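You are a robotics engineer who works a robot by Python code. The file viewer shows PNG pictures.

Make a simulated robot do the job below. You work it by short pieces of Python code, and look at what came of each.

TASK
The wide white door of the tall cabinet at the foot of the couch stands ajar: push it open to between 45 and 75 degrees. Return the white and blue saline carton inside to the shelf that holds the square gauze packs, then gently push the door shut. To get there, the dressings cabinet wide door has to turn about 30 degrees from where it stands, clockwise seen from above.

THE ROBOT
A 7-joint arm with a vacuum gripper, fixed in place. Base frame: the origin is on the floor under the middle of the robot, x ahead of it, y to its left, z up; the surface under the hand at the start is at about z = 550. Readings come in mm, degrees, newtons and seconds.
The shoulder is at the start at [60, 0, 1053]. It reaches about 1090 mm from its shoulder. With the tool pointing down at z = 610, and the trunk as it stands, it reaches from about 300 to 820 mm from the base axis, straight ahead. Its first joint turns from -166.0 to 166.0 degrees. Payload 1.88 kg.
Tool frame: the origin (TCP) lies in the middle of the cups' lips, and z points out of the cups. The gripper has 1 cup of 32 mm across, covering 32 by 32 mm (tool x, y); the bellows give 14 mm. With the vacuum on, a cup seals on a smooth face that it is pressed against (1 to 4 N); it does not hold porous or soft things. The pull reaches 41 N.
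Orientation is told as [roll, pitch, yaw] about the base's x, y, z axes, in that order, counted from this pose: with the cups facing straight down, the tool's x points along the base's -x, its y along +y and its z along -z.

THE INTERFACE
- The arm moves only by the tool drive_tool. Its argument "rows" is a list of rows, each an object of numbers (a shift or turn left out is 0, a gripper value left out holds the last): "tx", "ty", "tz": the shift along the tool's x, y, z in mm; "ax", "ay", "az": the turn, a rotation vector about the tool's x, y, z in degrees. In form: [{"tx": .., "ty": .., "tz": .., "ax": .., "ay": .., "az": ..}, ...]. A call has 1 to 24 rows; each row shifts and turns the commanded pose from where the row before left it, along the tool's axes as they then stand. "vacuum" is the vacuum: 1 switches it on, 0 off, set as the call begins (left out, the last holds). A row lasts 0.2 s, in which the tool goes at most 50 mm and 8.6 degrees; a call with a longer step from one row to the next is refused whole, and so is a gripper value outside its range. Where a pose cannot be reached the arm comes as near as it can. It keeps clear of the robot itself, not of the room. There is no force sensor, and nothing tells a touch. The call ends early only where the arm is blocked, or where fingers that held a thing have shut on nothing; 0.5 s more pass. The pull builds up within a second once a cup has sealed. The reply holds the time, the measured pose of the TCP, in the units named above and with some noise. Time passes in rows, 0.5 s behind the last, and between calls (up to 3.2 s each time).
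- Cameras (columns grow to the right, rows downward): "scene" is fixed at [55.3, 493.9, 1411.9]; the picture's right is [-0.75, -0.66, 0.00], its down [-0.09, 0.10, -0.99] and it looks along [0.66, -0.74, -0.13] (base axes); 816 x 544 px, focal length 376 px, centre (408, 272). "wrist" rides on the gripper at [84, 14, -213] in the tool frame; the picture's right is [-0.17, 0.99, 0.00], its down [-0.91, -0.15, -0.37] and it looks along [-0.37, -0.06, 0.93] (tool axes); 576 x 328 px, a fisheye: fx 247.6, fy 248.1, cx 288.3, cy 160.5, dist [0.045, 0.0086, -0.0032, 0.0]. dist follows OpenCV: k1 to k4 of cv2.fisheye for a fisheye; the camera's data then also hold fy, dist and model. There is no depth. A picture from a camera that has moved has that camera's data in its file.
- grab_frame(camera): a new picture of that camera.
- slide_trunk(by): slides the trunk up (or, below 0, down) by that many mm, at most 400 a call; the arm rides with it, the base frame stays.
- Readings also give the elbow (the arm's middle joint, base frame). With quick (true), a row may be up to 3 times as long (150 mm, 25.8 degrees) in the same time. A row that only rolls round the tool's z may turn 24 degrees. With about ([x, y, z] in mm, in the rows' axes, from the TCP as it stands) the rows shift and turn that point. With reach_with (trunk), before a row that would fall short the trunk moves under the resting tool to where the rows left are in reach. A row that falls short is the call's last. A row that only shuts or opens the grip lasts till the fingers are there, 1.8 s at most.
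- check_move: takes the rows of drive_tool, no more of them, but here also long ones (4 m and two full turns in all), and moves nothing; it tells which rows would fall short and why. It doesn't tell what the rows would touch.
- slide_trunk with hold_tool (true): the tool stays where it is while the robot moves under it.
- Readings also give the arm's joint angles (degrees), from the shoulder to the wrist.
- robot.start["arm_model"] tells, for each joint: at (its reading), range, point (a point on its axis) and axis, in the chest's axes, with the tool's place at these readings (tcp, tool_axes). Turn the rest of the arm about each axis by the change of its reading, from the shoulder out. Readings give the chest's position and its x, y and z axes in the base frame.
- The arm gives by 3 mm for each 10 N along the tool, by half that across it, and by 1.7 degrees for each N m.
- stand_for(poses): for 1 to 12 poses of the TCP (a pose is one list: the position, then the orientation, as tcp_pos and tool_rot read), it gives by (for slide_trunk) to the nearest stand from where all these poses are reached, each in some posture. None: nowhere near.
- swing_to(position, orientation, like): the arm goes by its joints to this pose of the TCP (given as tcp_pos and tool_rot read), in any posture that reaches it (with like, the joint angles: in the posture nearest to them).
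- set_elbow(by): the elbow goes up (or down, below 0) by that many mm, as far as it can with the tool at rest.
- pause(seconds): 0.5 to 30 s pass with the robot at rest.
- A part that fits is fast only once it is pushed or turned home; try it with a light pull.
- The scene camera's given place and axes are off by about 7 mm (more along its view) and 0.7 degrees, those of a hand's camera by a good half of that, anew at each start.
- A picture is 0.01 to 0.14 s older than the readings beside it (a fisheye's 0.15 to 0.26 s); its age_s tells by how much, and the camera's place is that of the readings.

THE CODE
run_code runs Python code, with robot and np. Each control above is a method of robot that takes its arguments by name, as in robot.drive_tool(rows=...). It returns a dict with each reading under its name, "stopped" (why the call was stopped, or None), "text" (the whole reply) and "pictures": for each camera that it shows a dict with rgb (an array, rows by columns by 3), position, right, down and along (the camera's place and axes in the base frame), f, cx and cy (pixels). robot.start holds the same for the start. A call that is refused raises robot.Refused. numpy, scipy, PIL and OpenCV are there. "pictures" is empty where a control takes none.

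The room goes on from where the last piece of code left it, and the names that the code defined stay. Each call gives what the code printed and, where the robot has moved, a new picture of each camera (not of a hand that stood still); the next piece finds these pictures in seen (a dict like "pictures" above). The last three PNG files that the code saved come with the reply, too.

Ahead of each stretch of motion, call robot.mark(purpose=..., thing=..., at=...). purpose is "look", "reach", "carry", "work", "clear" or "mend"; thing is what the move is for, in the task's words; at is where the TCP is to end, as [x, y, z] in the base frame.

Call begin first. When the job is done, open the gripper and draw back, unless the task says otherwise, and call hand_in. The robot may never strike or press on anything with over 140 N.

Request:
begin()

```text
The code runs in /workdir/runs/start0.
t: 0.0
tcp_pos: [515.0, -30.0, 1115.5]
tool_rot: [0.0, 0.0, 0.1]
joint angles: [3.9, 0.8, 7.8, 90.1, -29.7, 97.5, -33.5]
elbow: [130.3, -5.6, 1440.2]
trunk travel left (down, up): [-496.0, 94.0]
chest position: [-0.7, 0.5, 1052.4]
chest axes: [[1.0, 0.0, -0.0003], [0.0, 1.0, -0.0003], [0.0003, 0.0003, 1.0]]
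at 0 s; pictures: scene, wrist
```

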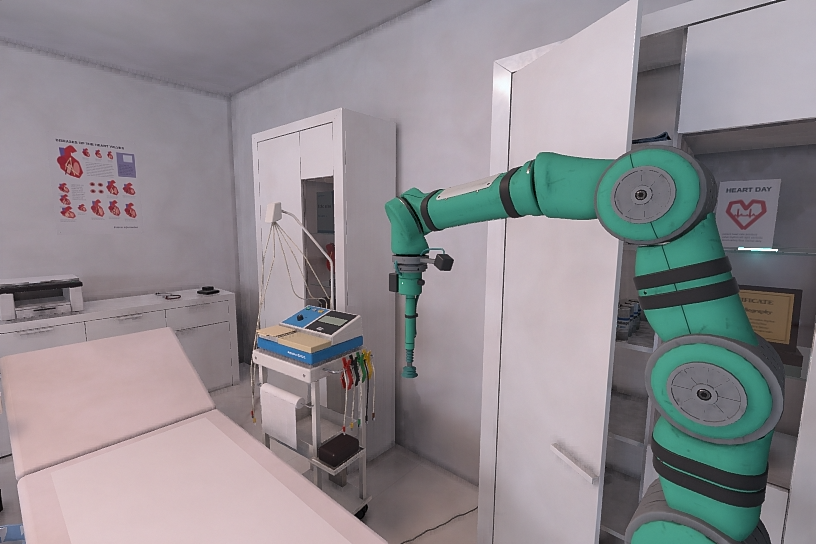

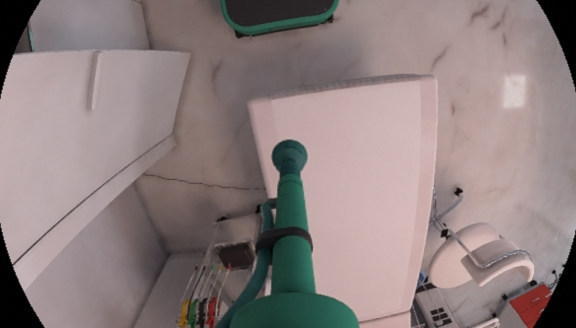

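```python
import json
from PIL import Image
s=robot.start
for k,v in s.items():
    if k!='pictures': print(k,':',v)
for c,p in s['pictures'].items():
    print(c,{k:v for k,v in p.items() if k!='rgb'})
def save(rgb,name,box=None,sc=2):
    im=Image.fromarray(np.asarray(rgb).astype(np.uint8))
    if box: im=im.crop(box)
    im=im.resize((int(im.width*sc),int(im.height*sc)),Image.LANCZOS)
    im.save(name)
save(s['pictures']['scene']['rgb'],'a.png',(450,0,816,544),3)
save(s['pictures']['wrist']['rgb'],'b.png',None,3)
```

```text
stopped : None
text : t: 0.0
tcp_pos: [515.0, -30.0, 1115.5]
tool_rot: [0.0, 0.0, 0.1]
joint angles: [3.9, 0.8, 7.8, 90.1, -29.7, 97.5, -33.5]
elbow: [130.3, -5.6, 1440.2]
trunk travel left (down, up): [-496.0, 94.0]
chest position: [-0.7, 0.5, 1052.4]
chest axes: [[1.0, 0.0, -0.0003], [0.0, 1.0, -0.0003], [0.0003, 0.0003, 1.0]]
t : 0.0
tcp_pos : [515.0, -30.0, 1115.5]
tool_rot : [0.0, 0.0, 0.1]
joint angles : [3.9, 0.8, 7.8, 90.1, -29.7, 97.5, -33.5]
elbow : [130.3, -5.6, 1440.2]
trunk travel left (down, up) : [-496.0, 94.0]
chest position : [-0.7, 0.5, 1052.4]
chest axes : [[1.0, 0.0, -0.0003], [0.0, 1.0, -0.0003], [0.0003, 0.0003, 1.0]]
arm_model : {'at': [3.86, 0.82, 7.78, 90.11, -29.68, 97.54, -33.54], 'range': [[-164.0, 164.0], [-84.0, 118.0], [-26.0, 95.0], [2.0, 147.0], [-164.0, 164.0], [-164.0, 164.0], [-172.0, 172.0]], 'point': [[59.7, -0.3, -172.4], [59.7, -0.3, 0.6], [62.5, -0.6, 198.9], [131.0, -5.2, 389.0], [257.6, -13.8, 409.6], [514.2, -31.1, 370.3], [514.2, -31.0, 300.3]], 'axis': [[0.0003, 0.0003, -1.0], [0.0673, 0.9977, 0.0003], [0.0673, 0.9977, 0.0003], [0.0673, 0.9977, 0.0003], [0.9863, -0.0665, -0.1511], [0.4793, 0.7218, -0.4992], [0.0007, 0.0008, -1.0]], 'slides': [False, False, False, False, False, False, False], 'tcp': [514.4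, -30.8, 64.3], 'tool_axes': [[-1.0, 0.0007, -0.0007], [0.0007, 1.0, 0.0008], [0.0007, 0.0008, -1.0]]}
scene {'position': array([  55.3,  493.9, 1411.9]), 'right': array([-0.7492, -0.6623,  0.    ]), 'down': array([-0.0882,  0.0998, -0.9911]), 'along': array([ 0.6564, -0.7425, -0.1332]), 'f': 376.5, 'cx': 408.0, 'cy': 272.0, 'age_s': 0.079}
wrist {'position': array([ 431.5,  -16.1, 1329.5]), 'right': array([1.675e-01, 9.859e-01, 7.000e-04]), 'down': array([ 0.9141, -0.1556,  0.3745]), 'along': array([ 0.3693, -0.0621, -0.9273]), 'f': 247.6, 'cx': 288.3, 'cy': 160.5, 'fy': 248.1, 'dist': array([ 0.045 ,  0.0086, -0.0032,  0.    ]), 'model': 'fisheye', 'age_s': 0.196}
at 0 s; pictures: a.png, b.png
```

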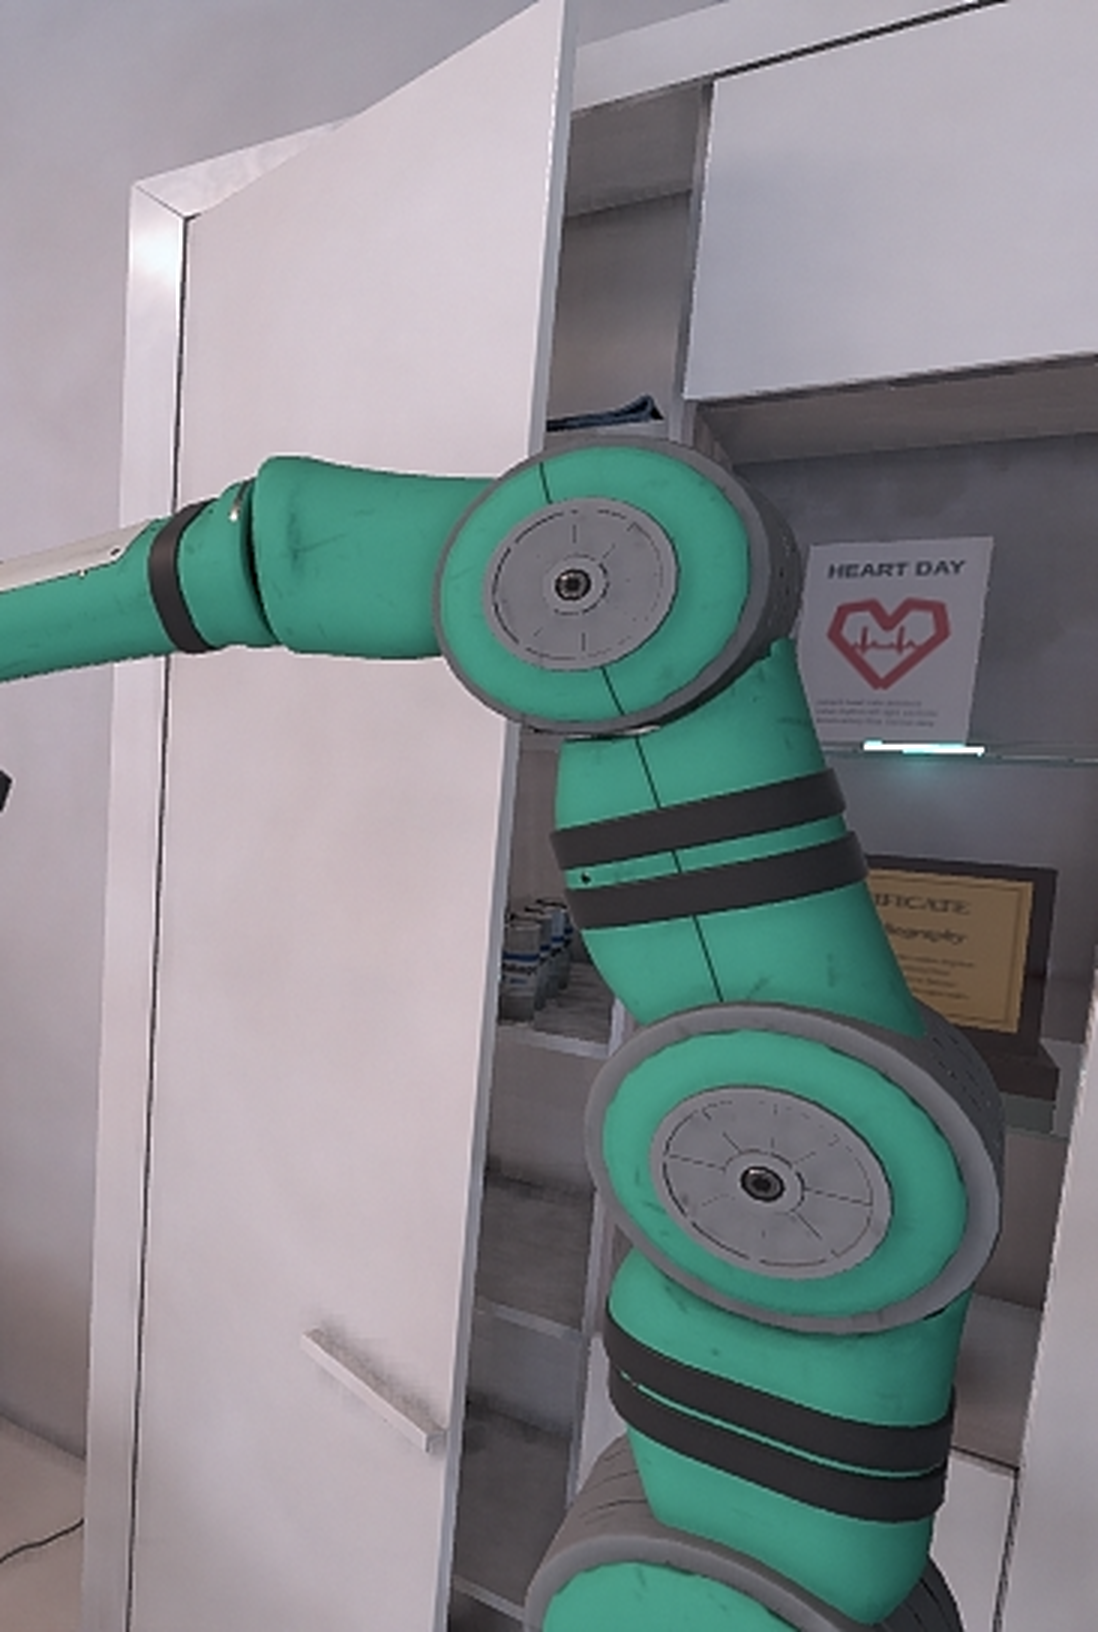

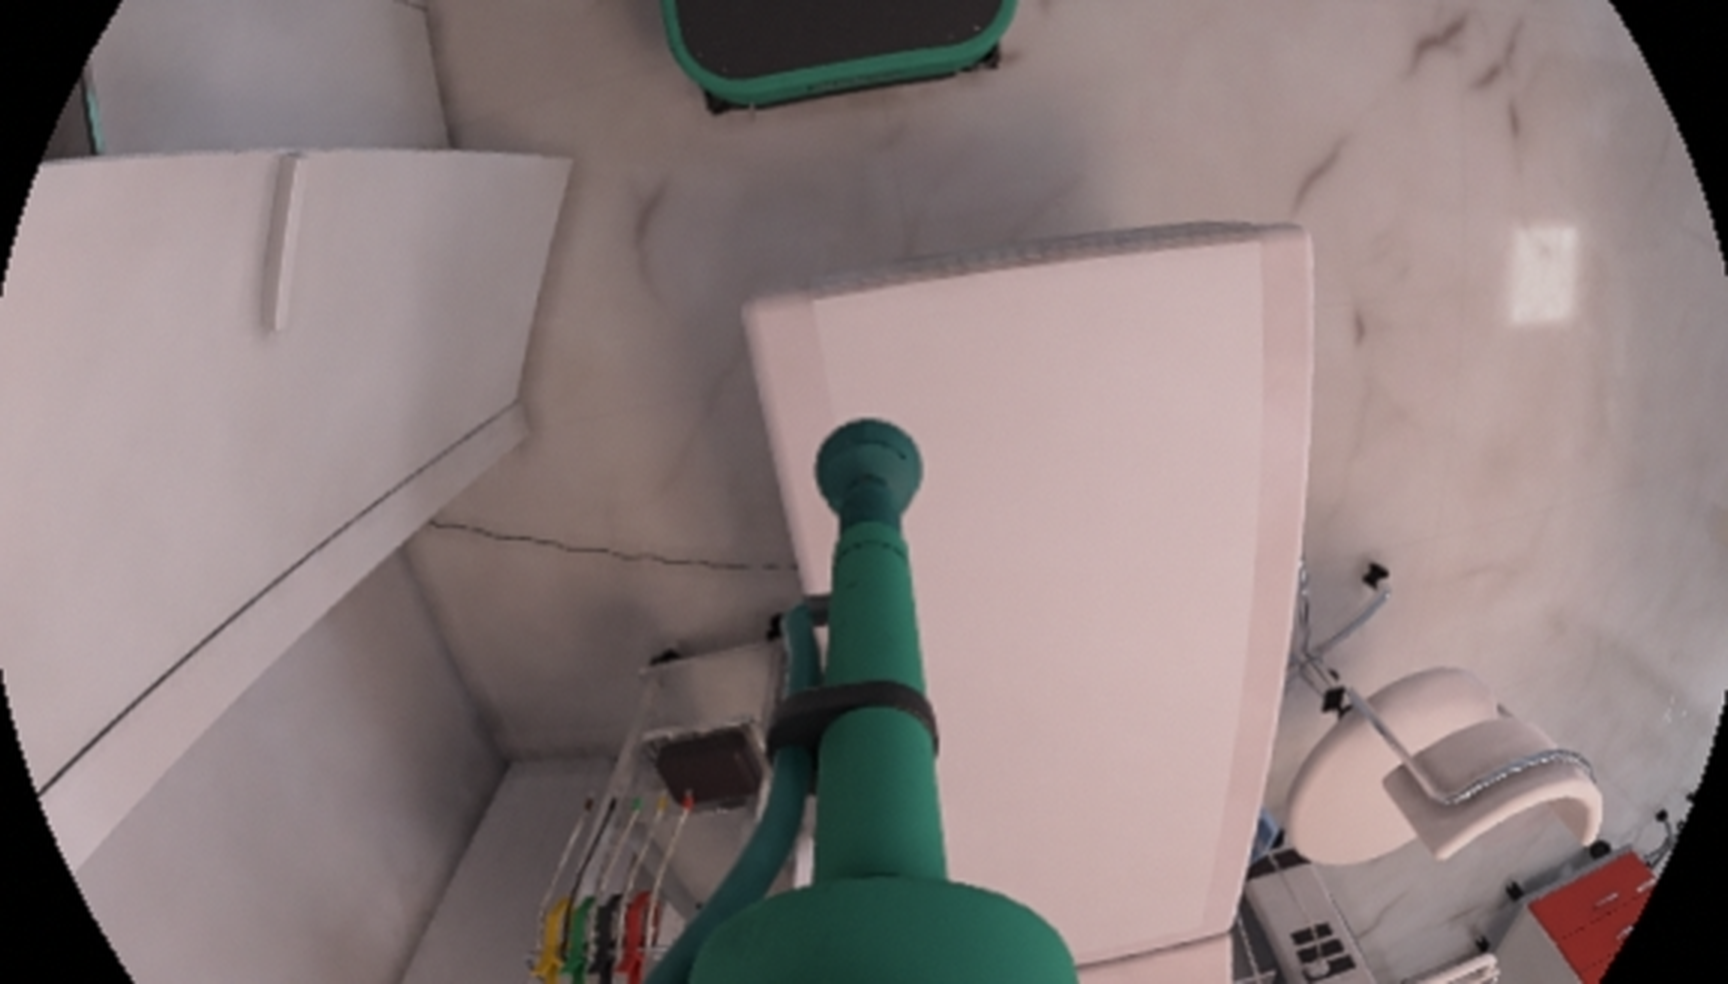

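```python
import cv2
from scipy.spatial.transform import Rotation as Rot
np.set_printoptions(precision=1,suppress=True)
def ray(p,u,v):
    if p.get('model')=='fisheye':
        K=np.array([[p['f'],0,p['cx']],[0,p['fy'],p['cy']],[0,0,1.]])
        x=(u-p['cx'])/p['f'];y=(v-p['cy'])/p['fy'];rd=np.hypot(x,y);th=rd;k=p['dist']
        for i in range(20):
            th=rd/(1+k[0]*th**2+k[1]*th**4+k[2]*th**6+k[3]*th**8)
        d=np.array([np.sin(th)*x/max(rd,1e-9),np.sin(th)*y/max(rd,1e-9),np.cos(th)])
    else:
        d=np.array([(u-p['cx'])/p['f'],(v-p['cy'])/p['f'],1.])
    w=d[0]*np.array(p['right'])+d[1]*np.array(p['down'])+d[2]*np.array(p['along'])
    return np.array(p['position'],float),w/np.linalg.norm(w)
def proj(p,X):
    X=np.atleast_2d(X)-p['position']
    x=X@p['right'];y=X@p['down'];z=X@p['along']
    if p.get('model')=='fisheye':
        r=np.hypot(x,y)+1e-9;th=np.arctan2(r,z);k=p['dist']
        rd=th*(1+k[0]*th**2+k[1]*th**4+k[2]*th**6)
        return np.stack([p['cx']+p['f']*rd*x/r,p['cy']+p['fy']*rd*y/r],1)
    return np.stack([p['cx']+p['f']*x/z,p['cy']+p['f']*y/z],1)
def tri(*rays):
    A=np.zeros((3,3));b=np.zeros(3)
    for o,d in rays:
        M=np.eye(3)-np.outer(d,d);A+=M;b+=M@o
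    X=np.linalg.solve(A,b)
    return X,[round(float(np.linalg.norm(np.cross(X-o,d))),1) for o,d in rays]
def hit(r,ax,val):
    o,d=r;return o+d*(val-o[ax])/d[ax]
S0=s['pictures']['scene'];W0=s['pictures']['wrist']
def z3(u,v,x0=0,y0=0,sc=3): return ((u+.5)/sc-.5+x0,(v+.5)/sc-.5+y0)
print('handle a',tri(ray(S0,*z3(303,1340,450)),ray(W0,*z3(279,330))))
print('handle b',tri(ray(S0,*z3(428,1440,450)),ray(W0,*z3(298,155))))
for n,(u,v) in dict(free=(573,158),hinge=(519,402),frame=(527,435),front1=(452,148),front2=(428,10),wall=(405,545),wall2=(508,762)).items():
    print(n,[hit(ray(W0,*z3(u,v)),2,z) for z in (0,30,60)])
for n,(u,v) in dict(hinge_top=(187,218),hinge_low=(130,1620),free_top=(563,2),free_low=(432,1620),free_in_top=(577,2),free_in_low=(447,1620),frame_top=(133,183),frame_low=(83,1620)).items():
    o,d=ray(S0,*z3(u,v,450));print(n,np.degrees(np.arctan2(d[1],d[0])),[hit((o,d),1,y) for y in (-400,-500,-600,-700)])
for n,(u,v) in dict(hinge=(45,793),hinge2=(300,560),free=(42,162),free2=(400,149)).items():
    o,d=ray(W0,*z3(u,v));print(n,np.degrees(np.arctan2(d[1],d[0])),[hit((o,d),1,y) for y in (-400,-500,-600,-700)])
```

```text
handle a (array([ 420.1, -562.3,  757.4]), [6.3, 6.3])
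handle b (array([ 280.9, -475.3,  767.9]), [7.4, 7.4])
free [array([ 255.3, -518. ,    0. ]), array([ 259.3, -506.7,   30. ]), array([ 263.3, -495.4,   60. ])]
hinge [array([ 677.4, -751.7,    0. ]), array([ 671.9, -735.1,   30. ]), array([ 666.3, -718.5,   60. ])]
frame [array([ 746.4, -756.4,    0. ]), array([ 739.3, -739.7,   30. ]), array([ 732.2, -723. ,   60. ])]
front1 [array([ 168. , -754.8,    0. ]), array([ 174. , -738.2,   30. ]), array([ 179.9, -721.5,   60. ])]
front2 [array([-108.4, -749.7,   -0. ]), array([ -96.2, -733.2,   30. ]), array([ -84. , -716.6,   60. ])]
wall [array([  936.1, -1158.9,     0. ]), array([  924.7, -1133.1,    30. ]), array([  913.3, -1107.3,    60. ])]
wall2 [array([ 1577.5, -1156.1,     0. ]), array([ 1551.6, -1130.4,    30. ]), array([ 1525.7, -1104.7,    60. ])]
hinge_top -63.10616888313545 [array([ 508.7, -400. , 1770.4]), array([ 559.4, -500. , 1810.5]), array([ 610.1, -600. , 1850.6]), array([ 660.8, -700. , 1890.7])]
hinge_low -62.65777194981507 [array([ 517.5, -400. ,  499.8]), array([ 569.2, -500. ,  397.7]), array([ 620.9, -600. ,  295.7]), array([ 672.6, -700. ,  193.7])]
free_top -77.78366881182428 [array([ 248.8, -400. , 1839. ]), array([ 270.5, -500. , 1886.8]), array([ 292.1, -600. , 1934.6]), array([ 313.8, -700. , 1982.4])]
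free_low -77.33866070217556 [array([ 256.1, -400. ,  661.6]), array([ 278.6, -500. ,  577.7]), array([ 301. , -600. ,  493.7]), array([ 323.5, -700. ,  409.8])]
free_in_top -78.27841548788274 [array([ 240.8, -400. , 1836.2]), array([ 261.5, -500. , 1883.6]), array([ 282.3, -600. , 1931.1]), array([ 303. , -700. , 1978.5])]
free_in_low -77.98623484043334 [array([ 245.5, -400. ,  668.2]), array([ 266.8, -500. ,  585. ]), array([ 288.1, -600. ,  501.7]), array([ 309.4, -700. ,  418.5])]
frame_top -60.61876935325613 [array([ 558.6, -400. , 1810.1]), array([ 614.9, -500. , 1854.7]), array([ 671.2, -600. , 1899.2]), array([ 727.5, -700. , 1943.8])]
frame_low -60.130471971143294 [array([ 568.7, -400. ,  468.1]), array([ 626.1, -500. ,  362.5]), array([ 683.5, -600. ,  256.9]), array([ 741. , -700. ,  151.4])]
hinge -70.91694231795279 [array([ 564.3, -400. , 1205. ]), array([ 598.9, -500. , 1172.6]), array([ 633.5, -600. , 1140.1]), array([ 668.1, -700. , 1107.7])]
hinge2 -71.53854039880387 [array([ 559.7, -400. ,  987.5]), array([ 593. , -500. ,  898.5]), array([ 626.4, -600. ,  809.4]), array([ 659.8, -700. ,  720.3])]
free -109.01097271422042 [array([ 299.2, -400. , 1077.4]), array([ 264.8, -500. , 1011.7]), array([ 230.3, -600. ,  946. ]), array([ 195.9, -700. ,  880.3])]
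free2 -109.22166409314124 [array([ 297.6, -400. ,  731.2]), array([ 262.8, -500. ,  575.3]), array([ 227.9, -600. ,  419.4]), array([ 193.1, -700. ,  263.6])]
at 0 s; pictures: none, as the robot has not moved
```

```python
for n,(u,v) in dict(sh_top=(600,425),sh2=(540,733),sh3=(560,1040),sh4=(520,1318),sh5=(480,1590),div1=(612,1045),div2=(585,1335),div0=(700,90),glass=(1000,757),glass2=(1030,1130),lowdoor=(985,1460),updoor=(900,378),right=(1085,1000)).items():
    print(n,hit(ray(S0,*z3(u,v,450)),1,-770))
for n,(u,v) in dict(c1=(745,303),c2=(1310,228),c3=(805,595)).items():
    print(n,hit(ray(W0,*z3(u,v)),2,550))
AM=s['arm_model']
def fk(q,chest=np.array([-0.7,0.5,1052.4])):
    T=np.eye(4);pts=[]
    for i in range(7):
        p=np.array(AM['point'][i]);a=np.array(AM['axis'][i]);a=a/np.linalg.norm(a)
        pts.append(T[:3,:3]@p+T[:3,3]+chest)
        R=Rot.from_rotvec(a*np.radians(q[i]-AM['at'][i])).as_matrix()
        M=np.eye(4);M[:3,:3]=R;M[:3,3]=p-R@p
        T=T@M
    return T[:3,:3]@np.array(AM['tcp'])+T[:3,3]+chest,T[:3,:3]@np.array(AM['tool_axes']).T,np.array(pts)
R0=np.diag([-1.,1,-1])
def rpy2R(r): return Rot.from_euler('xyz',r,degrees=True).as_matrix()@R0
def R2rpy(R): return Rot.from_matrix(R@R0.T).as_euler('xyz',degrees=True)
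print(fk(s['joint angles']))
save(S0['rgb'],'a.png',(370,170,490,390),6)
save(S0['rgb'],'b.png',(590,220,680,460),6)
```

```text
sh_top [ 272.  -770.  1633.5]
sh2 [ 301.3 -770.  1345.9]
sh3 [ 262.8 -770.  1042.2]
sh4 [ 277.7 -770.   739.3]
sh5 [ 294.5 -770.   415.1]
div1 [ 219.2 -770.  1047.1]
div2 [ 220.  -770.   744.5]
div0 [ 217.8 -770.  1906.2]
glass [ -21.1 -770.  1339.6]
glass2 [ -66.5 -770.  1041.6]
lowdoor [ -67.7 -770.   752.4]
updoor [  65.2 -770.  1642.3]
right [ -86.  -770.  1153.3]
c1 [ 519.7 -159.9  550. ]
c2 [520.6 479.1 550. ]
c3 [ 874.7 -166.   550. ]
(array([ 513.8,  -30.8, 1116.8]), array([[-1.,  0.,  0.],
       [ 0.,  1.,  0.],
       [-0.,  0., -1.]]), array([[  59. ,    0.2,  880. ],
       [  59. ,    0.2, 1053. ],
       [  61.7,   -0.1, 1251.3],
       [ 130.2,   -4.7, 1441.4],
       [ 256.8,  -13.4, 1462. ],
       [ 513.4,  -30.9, 1422.8],
       [ 513.5,  -30.9, 1352.8]]))
at 0 s; pictures: a.png, b.png
```

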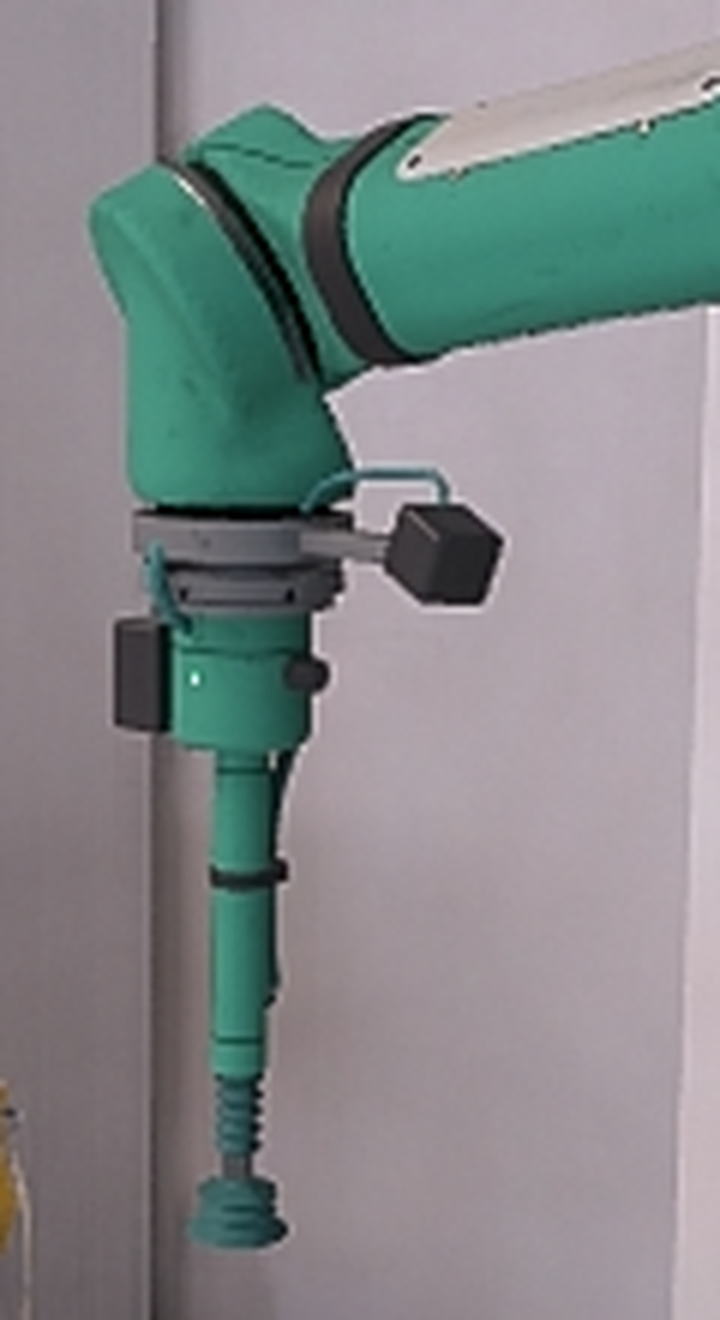

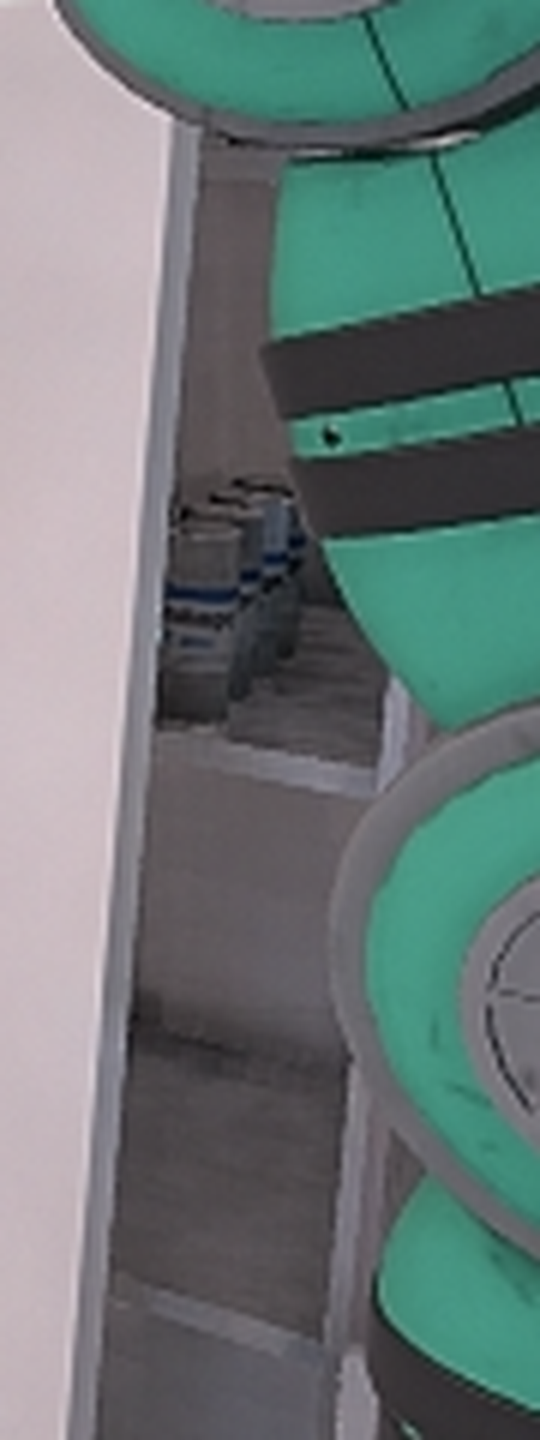

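```python
from scipy.interpolate import CubicSpline, PchipInterpolator
from scipy.spatial.transform import RotationSpline, Slerp
RNG=np.array(AM['range'])
def ik(p,R,q,chest):
    q=np.array(q,float)
    for it in range(60):
        p0,Rc,_=fk(q,chest)
        e=np.r_[p-p0,300*Rot.from_matrix(R@Rc.T).as_rotvec()]
        if np.linalg.norm(e)<.3: break
        J=np.zeros((6,7))
        for i in range(7):
            d=q.copy();d[i]+=.01;p1,R1,_=fk(d,chest)
            J[:,i]=np.r_[p1-p0,300*Rot.from_matrix(R1@Rc.T).as_rotvec()]/.01
        dq=J.T@np.linalg.solve(J@J.T+.05*np.eye(6),e)
        dq*=min(1,8/np.abs(dq).max())
        q=np.clip(q+dq,RNG[:,0],RNG[:,1])
    return q,np.linalg.norm(e)
def toolR(yaw,down,roll):
    # tool z at azimuth yaw, 'down' deg below the horizon; roll 0: camera on top, +90: camera on the tool's left
    y,d=np.radians([yaw,down])
    z=np.array([np.cos(y)*np.cos(d),np.sin(y)*np.cos(d),-np.sin(d)])
    left=np.array([-np.sin(y),np.cos(y),0]);up=np.cross(z,left)
    x=np.cos(np.radians(roll))*up+np.sin(np.radians(roll))*left
    return np.stack([x,np.cross(z,x),z],1)
def path(keys,step=40,rstep=7.5,ease=True):
    P=np.array([k[0] for k in keys],float);Rs=Rot.from_matrix(np.array([k[1] for k in keys]))
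    seg=[max(np.linalg.norm(P[i+1]-P[i])/step,np.degrees((Rs[i+1]*Rs[i].inv()).magnitude())/rstep,1e-3) for i in range(len(P)-1)]
    t=np.r_[0,np.cumsum(seg)]
    fp=PchipInterpolator(t,P);fr=RotationSpline(t,Rs) if len(P)>2 else Slerp(t,Rs)
    tt=np.linspace(0,t[-1],600);pp=fp(tt);rr=fr(tt)
    c=np.maximum(np.linalg.norm(np.diff(pp,axis=0),axis=1)/step,np.degrees((rr[1:]*rr[:-1].inv()).magnitude())/rstep)
    c=np.r_[0,np.cumsum(c)]
    n=int(np.ceil(c[-1]))
    w=np.ones(n)
    if ease and n>=2: w=np.r_[.5,np.ones(n-1),.5]
    ts=np.interp(np.cumsum(w)/w.sum()*c[-1],c,tt)
    return [(fp(x),fr(min(x,t[-1])).as_matrix()) for x in ts]
def rows_of(p,R,poses):
    rows=[]
    for p1,R1 in poses:
        d=R.T@(p1-p);a=np.degrees(Rot.from_matrix(R.T@R1).as_rotvec())
        rows.append(dict(zip(['tx','ty','tz','ax','ay','az'],[float(x) for x in np.r_[d,a]])));p,R=p1,R1
    return rows
H=np.array([685.,-750.]);DW=490;DT=20
def door_dist(X,th):
    u=np.array([-np.cos(np.radians(th)),np.sin(np.radians(th))]);n=np.array([u[1],-u[0]])
    X=np.atleast_2d(X)[:,:2]-H;a=X@u;b=X@n
    return np.hypot(np.maximum(0,np.maximum(-a,a-DW)),np.maximum(0,np.maximum(b,-DT-b)))
def spheres(q,chest):
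    p,R,pts=fk(q,chest);S=[]
    for t in np.linspace(0,1,6): S.append(('upper',pts[1]+(pts[2]-pts[1])*t,95));S.append(('upper2',pts[2]+(pts[3]-pts[2])*t,90))
    for t in np.linspace(0,1,4): S.append(('fore0',pts[3]+(pts[4]-pts[3])*t,62))
    for t in np.linspace(0,1,8): S.append(('fore',pts[4]+(pts[5]-pts[4])*t,48))
    for z in np.arange(0,150,15): S.append(('shaft',p-R[:,2]*z,16))
    for z in np.arange(175,310,20): S.append(('body',p-R[:,2]*z,46))
    S.append(('cam',p+R@np.array([84,14,-222]),30))
    return S
def sim(poses,st,th,every=1):
    q=st['joint angles'];ch=np.array(st['chest position'])
    for i,(p,R) in enumerate(poses):
        q,e=ik(p,R,q,ch);S=spheres(q,ch)
        t=th[i] if np.ndim(th) else th
        d=door_dist(np.array([x[1] for x in S]),t)-np.array([x[2] for x in S]);j=d.argmin()
        if i%every==0 or i==len(poses)-1: print(i,p,q,'e%.0f'%e,S[j][0],'%.0f'%d[j],'elbow',fk(q,ch)[2][3])
    return {'joint angles':q,'chest position':ch}
def pose(st): return np.array(st['tcp_pos'],float),rpy2R(st['tool_rot'])
def push_pt(th,R,r=435,z=1180,gap=0):
    u=np.array([-np.cos(np.radians(th)),np.sin(np.radians(th)),0]);n=np.array([u[1],-u[0],0])
    c=np.r_[H,z]+u*r-n*(DT+gap)
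    m=n-(n@R[:,2])*R[:,2];m/=np.linalg.norm(m)
    return c-16*m
st=s
p,R=pose(st)
Rp=toolR(-15,15,90)
keys=[(p,R),(np.array([330,-290,1100]),Rot.from_euler('z',-48,degrees=True).as_matrix()@Rot.from_euler('x',12,degrees=True).as_matrix()@R),(np.array([170,-480,1130]),toolR(-12,48,90)),(push_pt(31,Rp,r=470,gap=35),Rp)]
P1=path(keys)
e=sim(P1,st,31)
P2=[(push_pt(t,Rp),Rp) for t in np.arange(31,67,5)]
e=sim(P2,e,np.arange(31,67,5))
for roll in (90,0):
    P3=path([P2[-1],(np.array([450,-720,1120]),toolR(-90,0,roll))]);sim(P3,e,66,2)
```

```text
0 [ 504.4  -45.8 1113.6] [  6.3  -0.7   8.3  91.8 -28.6  96.5 -33.2] e0 fore0 415 elbow [ 121.5   -6.8 1442.6]
1 [ 483.   -77.3 1110.1] [ 11.7  -3.6   8.9  94.9 -26.8  95.1 -33.3] e0 fore 398 elbow [ 103.5   -9.1 1444.6]
2 [ 461.5 -108.8 1107.2] [ 17.5  -5.8   9.3  97.3 -25.1  94.4 -34. ] e0 fore 365 elbow [  89.4   -9.5 1445.7]
3 [ 439.8 -140.1 1104.8] [ 23.6  -7.3   9.6  99.  -23.6  94.1 -35.2] e0 fore 326 elbow [  79.2   -8.8 1446.2]
4 [ 417.8 -171.4 1103. ] [ 30.   -8.3   9.8 100.2 -22.3  94.2 -36.7] e0 fore 281 elbow [  72.8   -7.9 1446.3]
5 [ 395.6 -202.4 1101.6] [ 36.7  -8.8  10.  100.9 -21.   94.4 -38.1] e0 fore 236 elbow [  69.6   -7.9 1446.4]
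6 [ 373.1 -233.3 1100.6] [ 43.4  -8.8  10.1 101.1 -19.7  94.7 -39.1] e0 fore 192 elbow [  68.8   -9.3 1446.3]
7 [ 350.2 -263.7 1100.1] [ 50.1  -8.5  10.2 100.9 -18.1  94.8 -39.5] e0 fore 150 elbow [  69.2  -12.3 1446.1]
8 [ 329.  -291.3 1100. ] [ 56.4  -8.1  10.4 100.6 -16.3  94.6 -39.1] e0 fore 117 elbow [  69.7  -16.1 1445.8]
9 [ 308.  -315.4 1100.6] [ 62.1  -7.9  10.5 100.4 -14.3  94.2 -38.2] e0 fore 94 elbow [  69.   -19.  1445.6]
10 [ 286.1 -337.4 1102. ] [ 67.8  -7.8  10.7 100.3 -12.1  93.7 -37.3] e0 fore 86 elbow [  67.5  -21.1 1445.4]
11 [ 263.9 -358.1 1104.1] [ 73.4  -7.7  10.9 100.1  -9.6  93.2 -36.4] e0 body 87 elbow [  65.9  -23.3 1445.2]
12 [ 241.9 -378.1 1107. ] [ 78.9  -7.4  11.1  99.8  -6.8  92.7 -35.7] e0 body 89 elbow [  64.1  -26.3 1444.9]
13 [ 220.7 -397.9 1110.4] [ 84.3  -6.9  11.4  99.4  -3.5  92.2 -35.3] e0 shaft 93 elbow [  62.   -30.7 1444.4]
14 [ 201.2 -418.1 1114.6] [ 89.5  -6.2  11.7  98.8   0.4  91.8 -35.2] e0 shaft 86 elbow [  59.2  -37.  1443.7]
15 [ 184.7 -439.  1119.4] [ 94.4  -5.1  12.1  98.1   5.1  91.4 -35.6] e0 shaft 83 elbow [  55.4  -45.6 1442.4]
16 [ 173.4 -460.8 1124.9] [ 98.7  -3.7  12.8  97.3  10.8  91.2 -36.9] e0 shaft 81 elbow [  50.3  -56.9 1440.4]
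17 [ 170.1 -483.3 1130.9] [101.9  -1.9  13.7  96.5  17.4  91.2 -39.4] e0 shaft 74 elbow [  43.9  -71.3 1437.1]
18 [ 176.5 -504.5 1138.9] [103.8   0.2  14.7  95.6  24.4  91.9 -43. ] e0 shaft 63 elbow [  37.5  -87.5 1432.6]
19 [ 190.5 -524.2 1148.8] [104.3   2.4  15.8  94.7  31.4  93.  -47. ] e0 shaft 49 elbow [  32.4 -104.2 1427.2]
20 [ 210.3 -542.8 1160.1] [103.7   4.5  17.   93.9  38.5  94.  -50.9] e0 shaft 37 elbow [  29.4 -121.2 1420.7]
21 [ 235.1 -561.2 1172.4] [102.1   6.6  18.2  93.1  46.1  94.7 -54.5] e0 shaft 34 elbow [  29.3 -138.4 1413.5]
22 [ 249.4 -570.4 1178.9] [100.9   7.6  18.8  92.7  50.1  94.9 -56.1] e0 shaft 34 elbow [  30.7 -146.9 1409.6]
0 [ 297.4 -558.4 1178.9] [ 95.6   4.7  19.5  95.9  55.3  88.7 -53.7] e0 shaft -1 elbow [  46.  -132.7 1415.3]
1 [ 316.8 -525.8 1178.5] [ 93.5  -0.5  20.5 101.5  57.7  86.2 -54. ] e0 shaft -1 elbow [  52.6 -103.2 1423.9]
2 [ 339.  -494.9 1178.1] [ 90.7  -5.2  21.3 106.5  60.6  83.1 -53.7] e0 shaft -2 elbow [  57.9  -74.9 1430. ]
3 [ 363.7 -466.1 1177.6] [ 87.2  -9.4  21.8 110.9  64.1  79.3 -52.8] e0 shaft -2 elbow [  61.3  -48.6 1433.7]
4 [ 390.9 -439.5 1177.1] [ 82.7 -13.   22.1 114.6  68.3  74.7 -51.4] e0 shaft -3 elbow [  62.2  -25.6 1435.7]
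5 [ 420.3 -415.4 1176.6] [ 77.4 -15.8  22.3 117.4  73.3  69.2 -49.9] e0 shaft -4 elbow [  60.6   -7.6 1436.3]
6 [ 451.6 -393.9 1176. ] [ 71.4 -17.7  22.5 119.2  78.9  63.2 -48.5] e0 shaft -4 elbow [  57.6    4.1 1436.1]
7 [ 484.6 -375.1 1175.3] [ 64.9 -18.6  22.8 119.8  85.2  56.8 -47.5] e0 shaft -5 elbow [  55.     8.3 1435.8]
0 [ 483.1 -390.8 1172.8] [ 64.3 -18.8  23.8 119.8  90.5  53.4 -49.5] e0 shaft 2 elbow [  55.8    6.4 1434.8]
2 [ 476.8 -453.5 1162.7] [ 60.7 -19.3  29.7 117.2 117.3  42.  -63.3] e0 shaft 34 elbow [  63.6   -8.3 1427.9]
4 [ 470.5 -516.2 1152.7] [ 56.  -18.3  37.8 110.3 151.7  37.2 -87.6] e0 cam 58 elbow [  82.   -34.2 1414.9]
6 [ 464.2 -578.9 1142.6] [  51.6   -1.4   23.6  114.3  164.    47.8 -113.3] e98 cam 13 elbow [ 125.3  -83.7 1419.9]
8 [ 457.9 -641.6 1132.6] [  47.6   19.4    2.6  120.9  164.    63.2 -127.6] e210 cam -27 elbow [ 177.9 -130.4 1409.1]
10 [ 451.6 -704.3 1122.5] [  44.2   34.2   -7.2  118.2  164.    76.1 -137. ] e305 body -18 elbow [ 228.6 -165.  1375.7]
11 [ 450. -720. 1120.] [  43.5   37.8   -9.3  116.7  164.    79.1 -139.1] e327 body -28 elbow [ 241.1 -172.7 1364.8]
0 [ 483.6 -385.9 1173.6] [ 65.2 -18.2  24.3 119.9  89.8  57.5 -49.9] e0 shaft -0 elbow [  58.2    1.6 1434.3]
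2 [ 479.2 -429.  1166.7] [ 65.2 -16.   29.9 119.3 107.6  61.8 -57.7] e0 shaft 21 elbow [  72.   -28.3 1426.5]
4 [ 474.9 -472.1 1159.7] [ 63.1 -12.6  34.5 117.4 124.1  67.2 -62.8] e0 shaft 43 elbow [  89.4  -59.9 1415.8]
6 [ 470.6 -515.2 1152.8] [ 59.5  -8.   37.3 114.2 139.6  72.5 -64.8] e0 shaft 64 elbow [ 111.6  -89.4 1402.9]
8 [ 466.2 -558.3 1145.9] [ 55.4  -2.5  38.  109.7 154.9  76.  -63.8] e0 cam 81 elbow [ 137.9 -114.3 1389.4]
10 [ 461.9 -601.5 1139. ] [ 51.6  13.5  19.8 114.6 164.   80.6 -61.5] e35 cam 66 elbow [ 175.8 -147.2 1389.9]
12 [ 457.6 -644.6 1132.1] [ 48.3  30.5  -4.5 122.2 164.   81.8 -57.2] e138 shaft 36 elbow [ 207.1 -166.2 1385. ]
14 [ 453.2 -687.7 1125.2] [ 45.4  36.3 -10.  120.1 164.   80.3 -52.6] e247 shaft -13 elbow [ 228.  -171.3 1373. ]
16 [ 450. -720. 1120.] [ 43.5  38.7 -11.1 117.6 164.   79.1 -49.1] e327 body -28 elbow [ 241.1 -172.7 1364.9]
at 0 s; pictures: none, as the robot has not moved
```

```python
LOG=[]
def drive(poses,**kw):
    global st,cmd
    rows=rows_of(*cmd,poses)
    for i in range(0,len(rows),24):
        r=robot.drive_tool(rows=rows[i:i+24],**kw);st=r;LOG.append(r)
        if r['stopped']: print('STOPPED',r['stopped']);cmd=pose(r);break
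    else: cmd=poses[-1]
    print(r['text']);print('cmd',cmd[0],R2rpy(cmd[1]))
    return r
cmd=pose(s)
c=robot.check_move(rows=rows_of(*cmd,P1));print(c['text'])
print(robot.check_move(rows=rows_of(*cmd,P1[1::2]+[P1[-1]]+P2))['text'])
```

```text
every row is in reach
every row is in reach
at 0 s; pictures: scene, wrist
```

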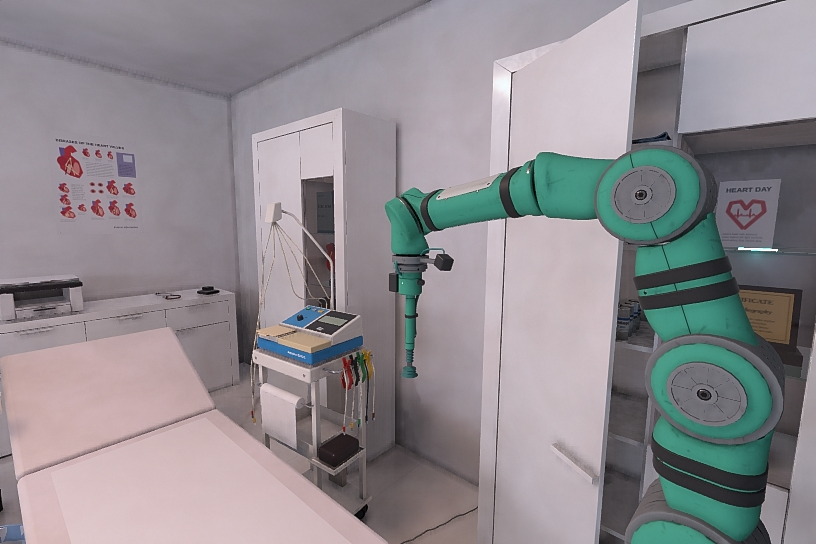

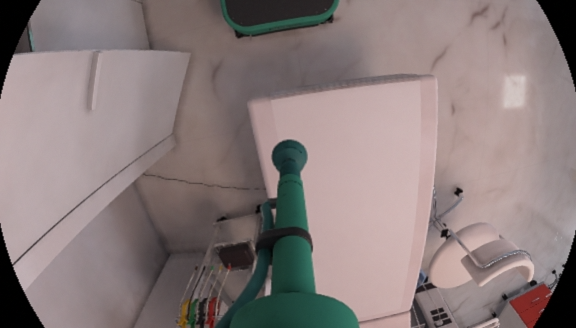

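```python
robot.mark(purpose='reach',thing='wide white door',at=[float(x) for x in P1[-1][0]])
r=drive(P1)
print(r['pictures'].keys())
def grab(c): return robot.grab_frame(camera=c)['pictures'][c]
W1=grab('wrist');S1=grab('scene')
save(np.rot90(W1['rgb']),'a.png',None,3)
```

```text
t: 5.6
tcp_pos: [245.6, -570.4, 1181.3]
tool_rot: [74.8, 0.2, -105.1]
joint angles: [101.3, 6.8, 19.8, 91.9, 49.5, 95.3, -55.5]
elbow: [31.2, -144.5, 1409.7]
joints allow a turn about the tool's z of: [230.0, -120.0]
trunk travel left (down, up): [-496.0, 94.0]
chest position: [-1.0, -1.5, 1052.3]
chest axes: [[1.0, 0.0, 0.0005], [0.0, 1.0, 0.0004], [-0.0005, -0.0004, 1.0]]
cmd [ 249.4 -570.4 1178.9] [  75.    0. -105.]
dict_keys([])
at 6 s; pictures: scene, wrist, a.png
```

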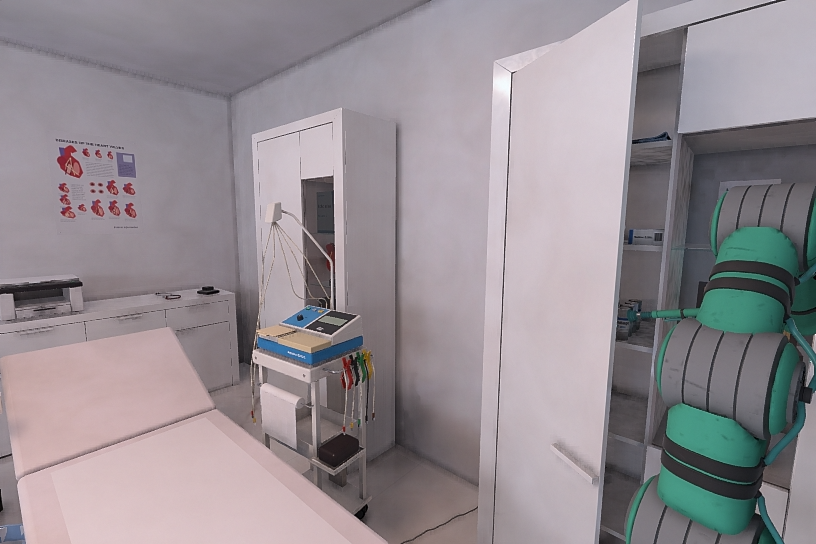

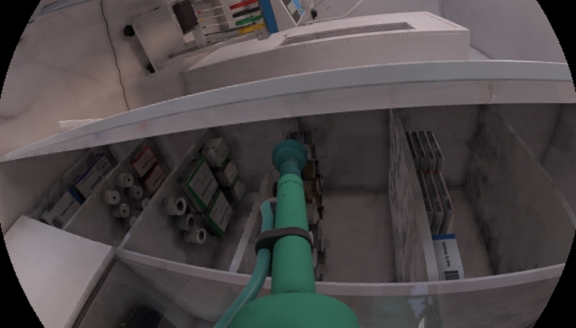

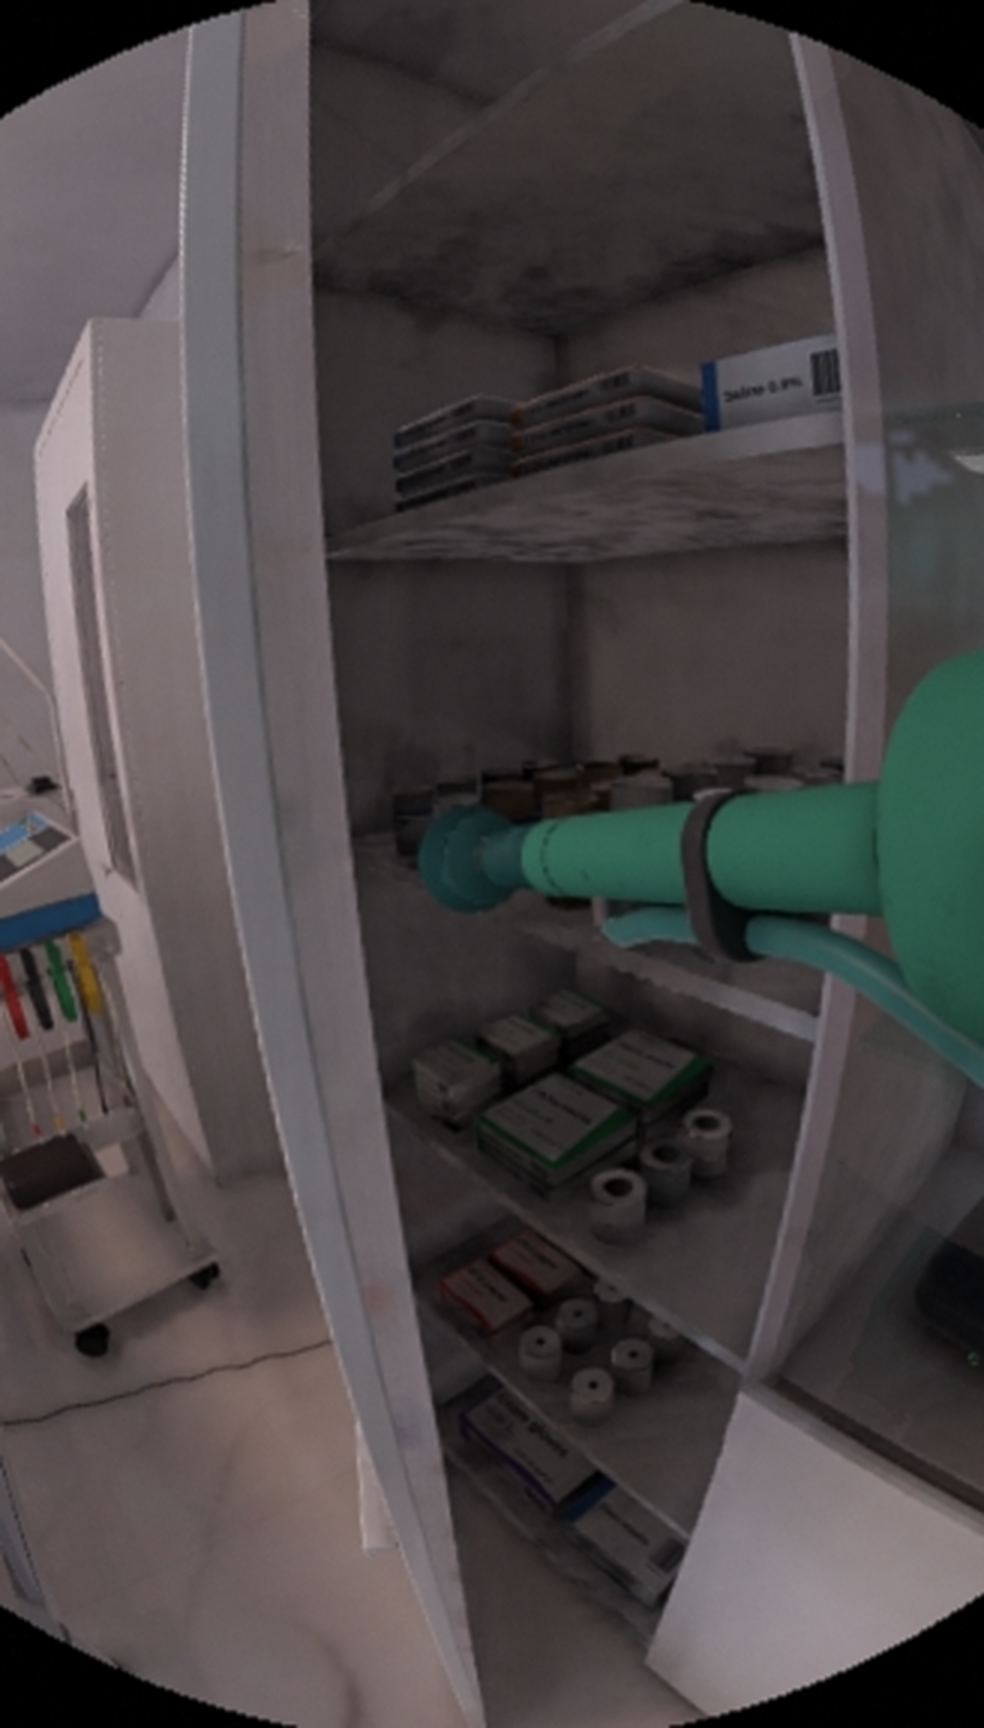

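```python
def avg(c,n=8):
    ps=[grab(c) for i in range(n)];p=dict(ps[-1])
    p['rgb']=np.mean([x['rgb'].astype(float) for x in ps],0)
    for k in ('position','right','down','along'): p[k]=np.mean([x[k] for x in ps],0)
    return p
W1=avg('wrist');S1=avg('scene')
print(W1['position'])
def r90(u,v,sc=3):  # pixel in the rot90 enlarged picture -> original
    a,b=z3(u,v,sc=sc);return 575-b,a
def az(p,uv): o,d=ray(p,*uv);return o[:2],d[:2]/np.linalg.norm(d[:2])
def x2(a,b): t=np.linalg.solve(np.c_[a[1],-b[1]],b[0]-a[0]);return a[0]+a[1]*t[0]
for n,uv in dict(outer=(190,560),outer2=(262,1050),inner=(250,560),inner2=(312,1050),hinge_in=(327,560),div_in=(847,560),div_out=(886,560)).items():
    a=az(W1,r90(*uv));print(n,np.degrees(np.arctan2(a[1][1],a[1][0])),x2(a,az(W0,z3(400,149))),x2(a,az(S0,z3(505,720,450))),hit(ray(W1,*r90(*uv)),1,-770))
def gam(x,g=.6,k=1.): return np.clip(255*(k*x/255)**g,0,255)
save(gam(np.rot90(W1['rgb']),.7,1.8),'a.png',(120,310,280,480),7)
save(gam(np.rot90(W1['rgb']),.7,1.5),'b.png',(120,95,300,185),7)
save(S1['rgb'],'c.png',(605,205,695,275),10)
```

```text
[  72.7 -437.2 1249.7]
outer -17.481158013589454 [ 263.7 -497.4] [ 273.7 -500.5] [1129.4 -770.  1387.6]
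outer2 -17.58619055749408 [ 263.6 -497.7] [ 273.8 -500.9] [1122.7 -770.   615. ]
inner -21.878136191628634 [ 258.6 -511.9] [ 277.9 -519.6] [ 901.5 -770.  1354.1]
inner2 -21.870206012262607 [ 258.7 -511.8] [ 277.9 -519.6] [ 901.8 -770.   720.7]
hinge_in -27.564438968760626 [ 252.  -530.8] [ 284.  -547.5] [ 710.3 -770.  1327.5]
div_in -66.03748363045933 [ 191.5 -704.5] [  442.6 -1269.4] [ 220.6 -770.  1280.6]
div_out -68.84350422825432 [ 184.2 -725.3] [  505.3 -1555.1] [ 201.5 -770.  1280.3]
at 6 s; pictures: a.png, b.png, c.png
```

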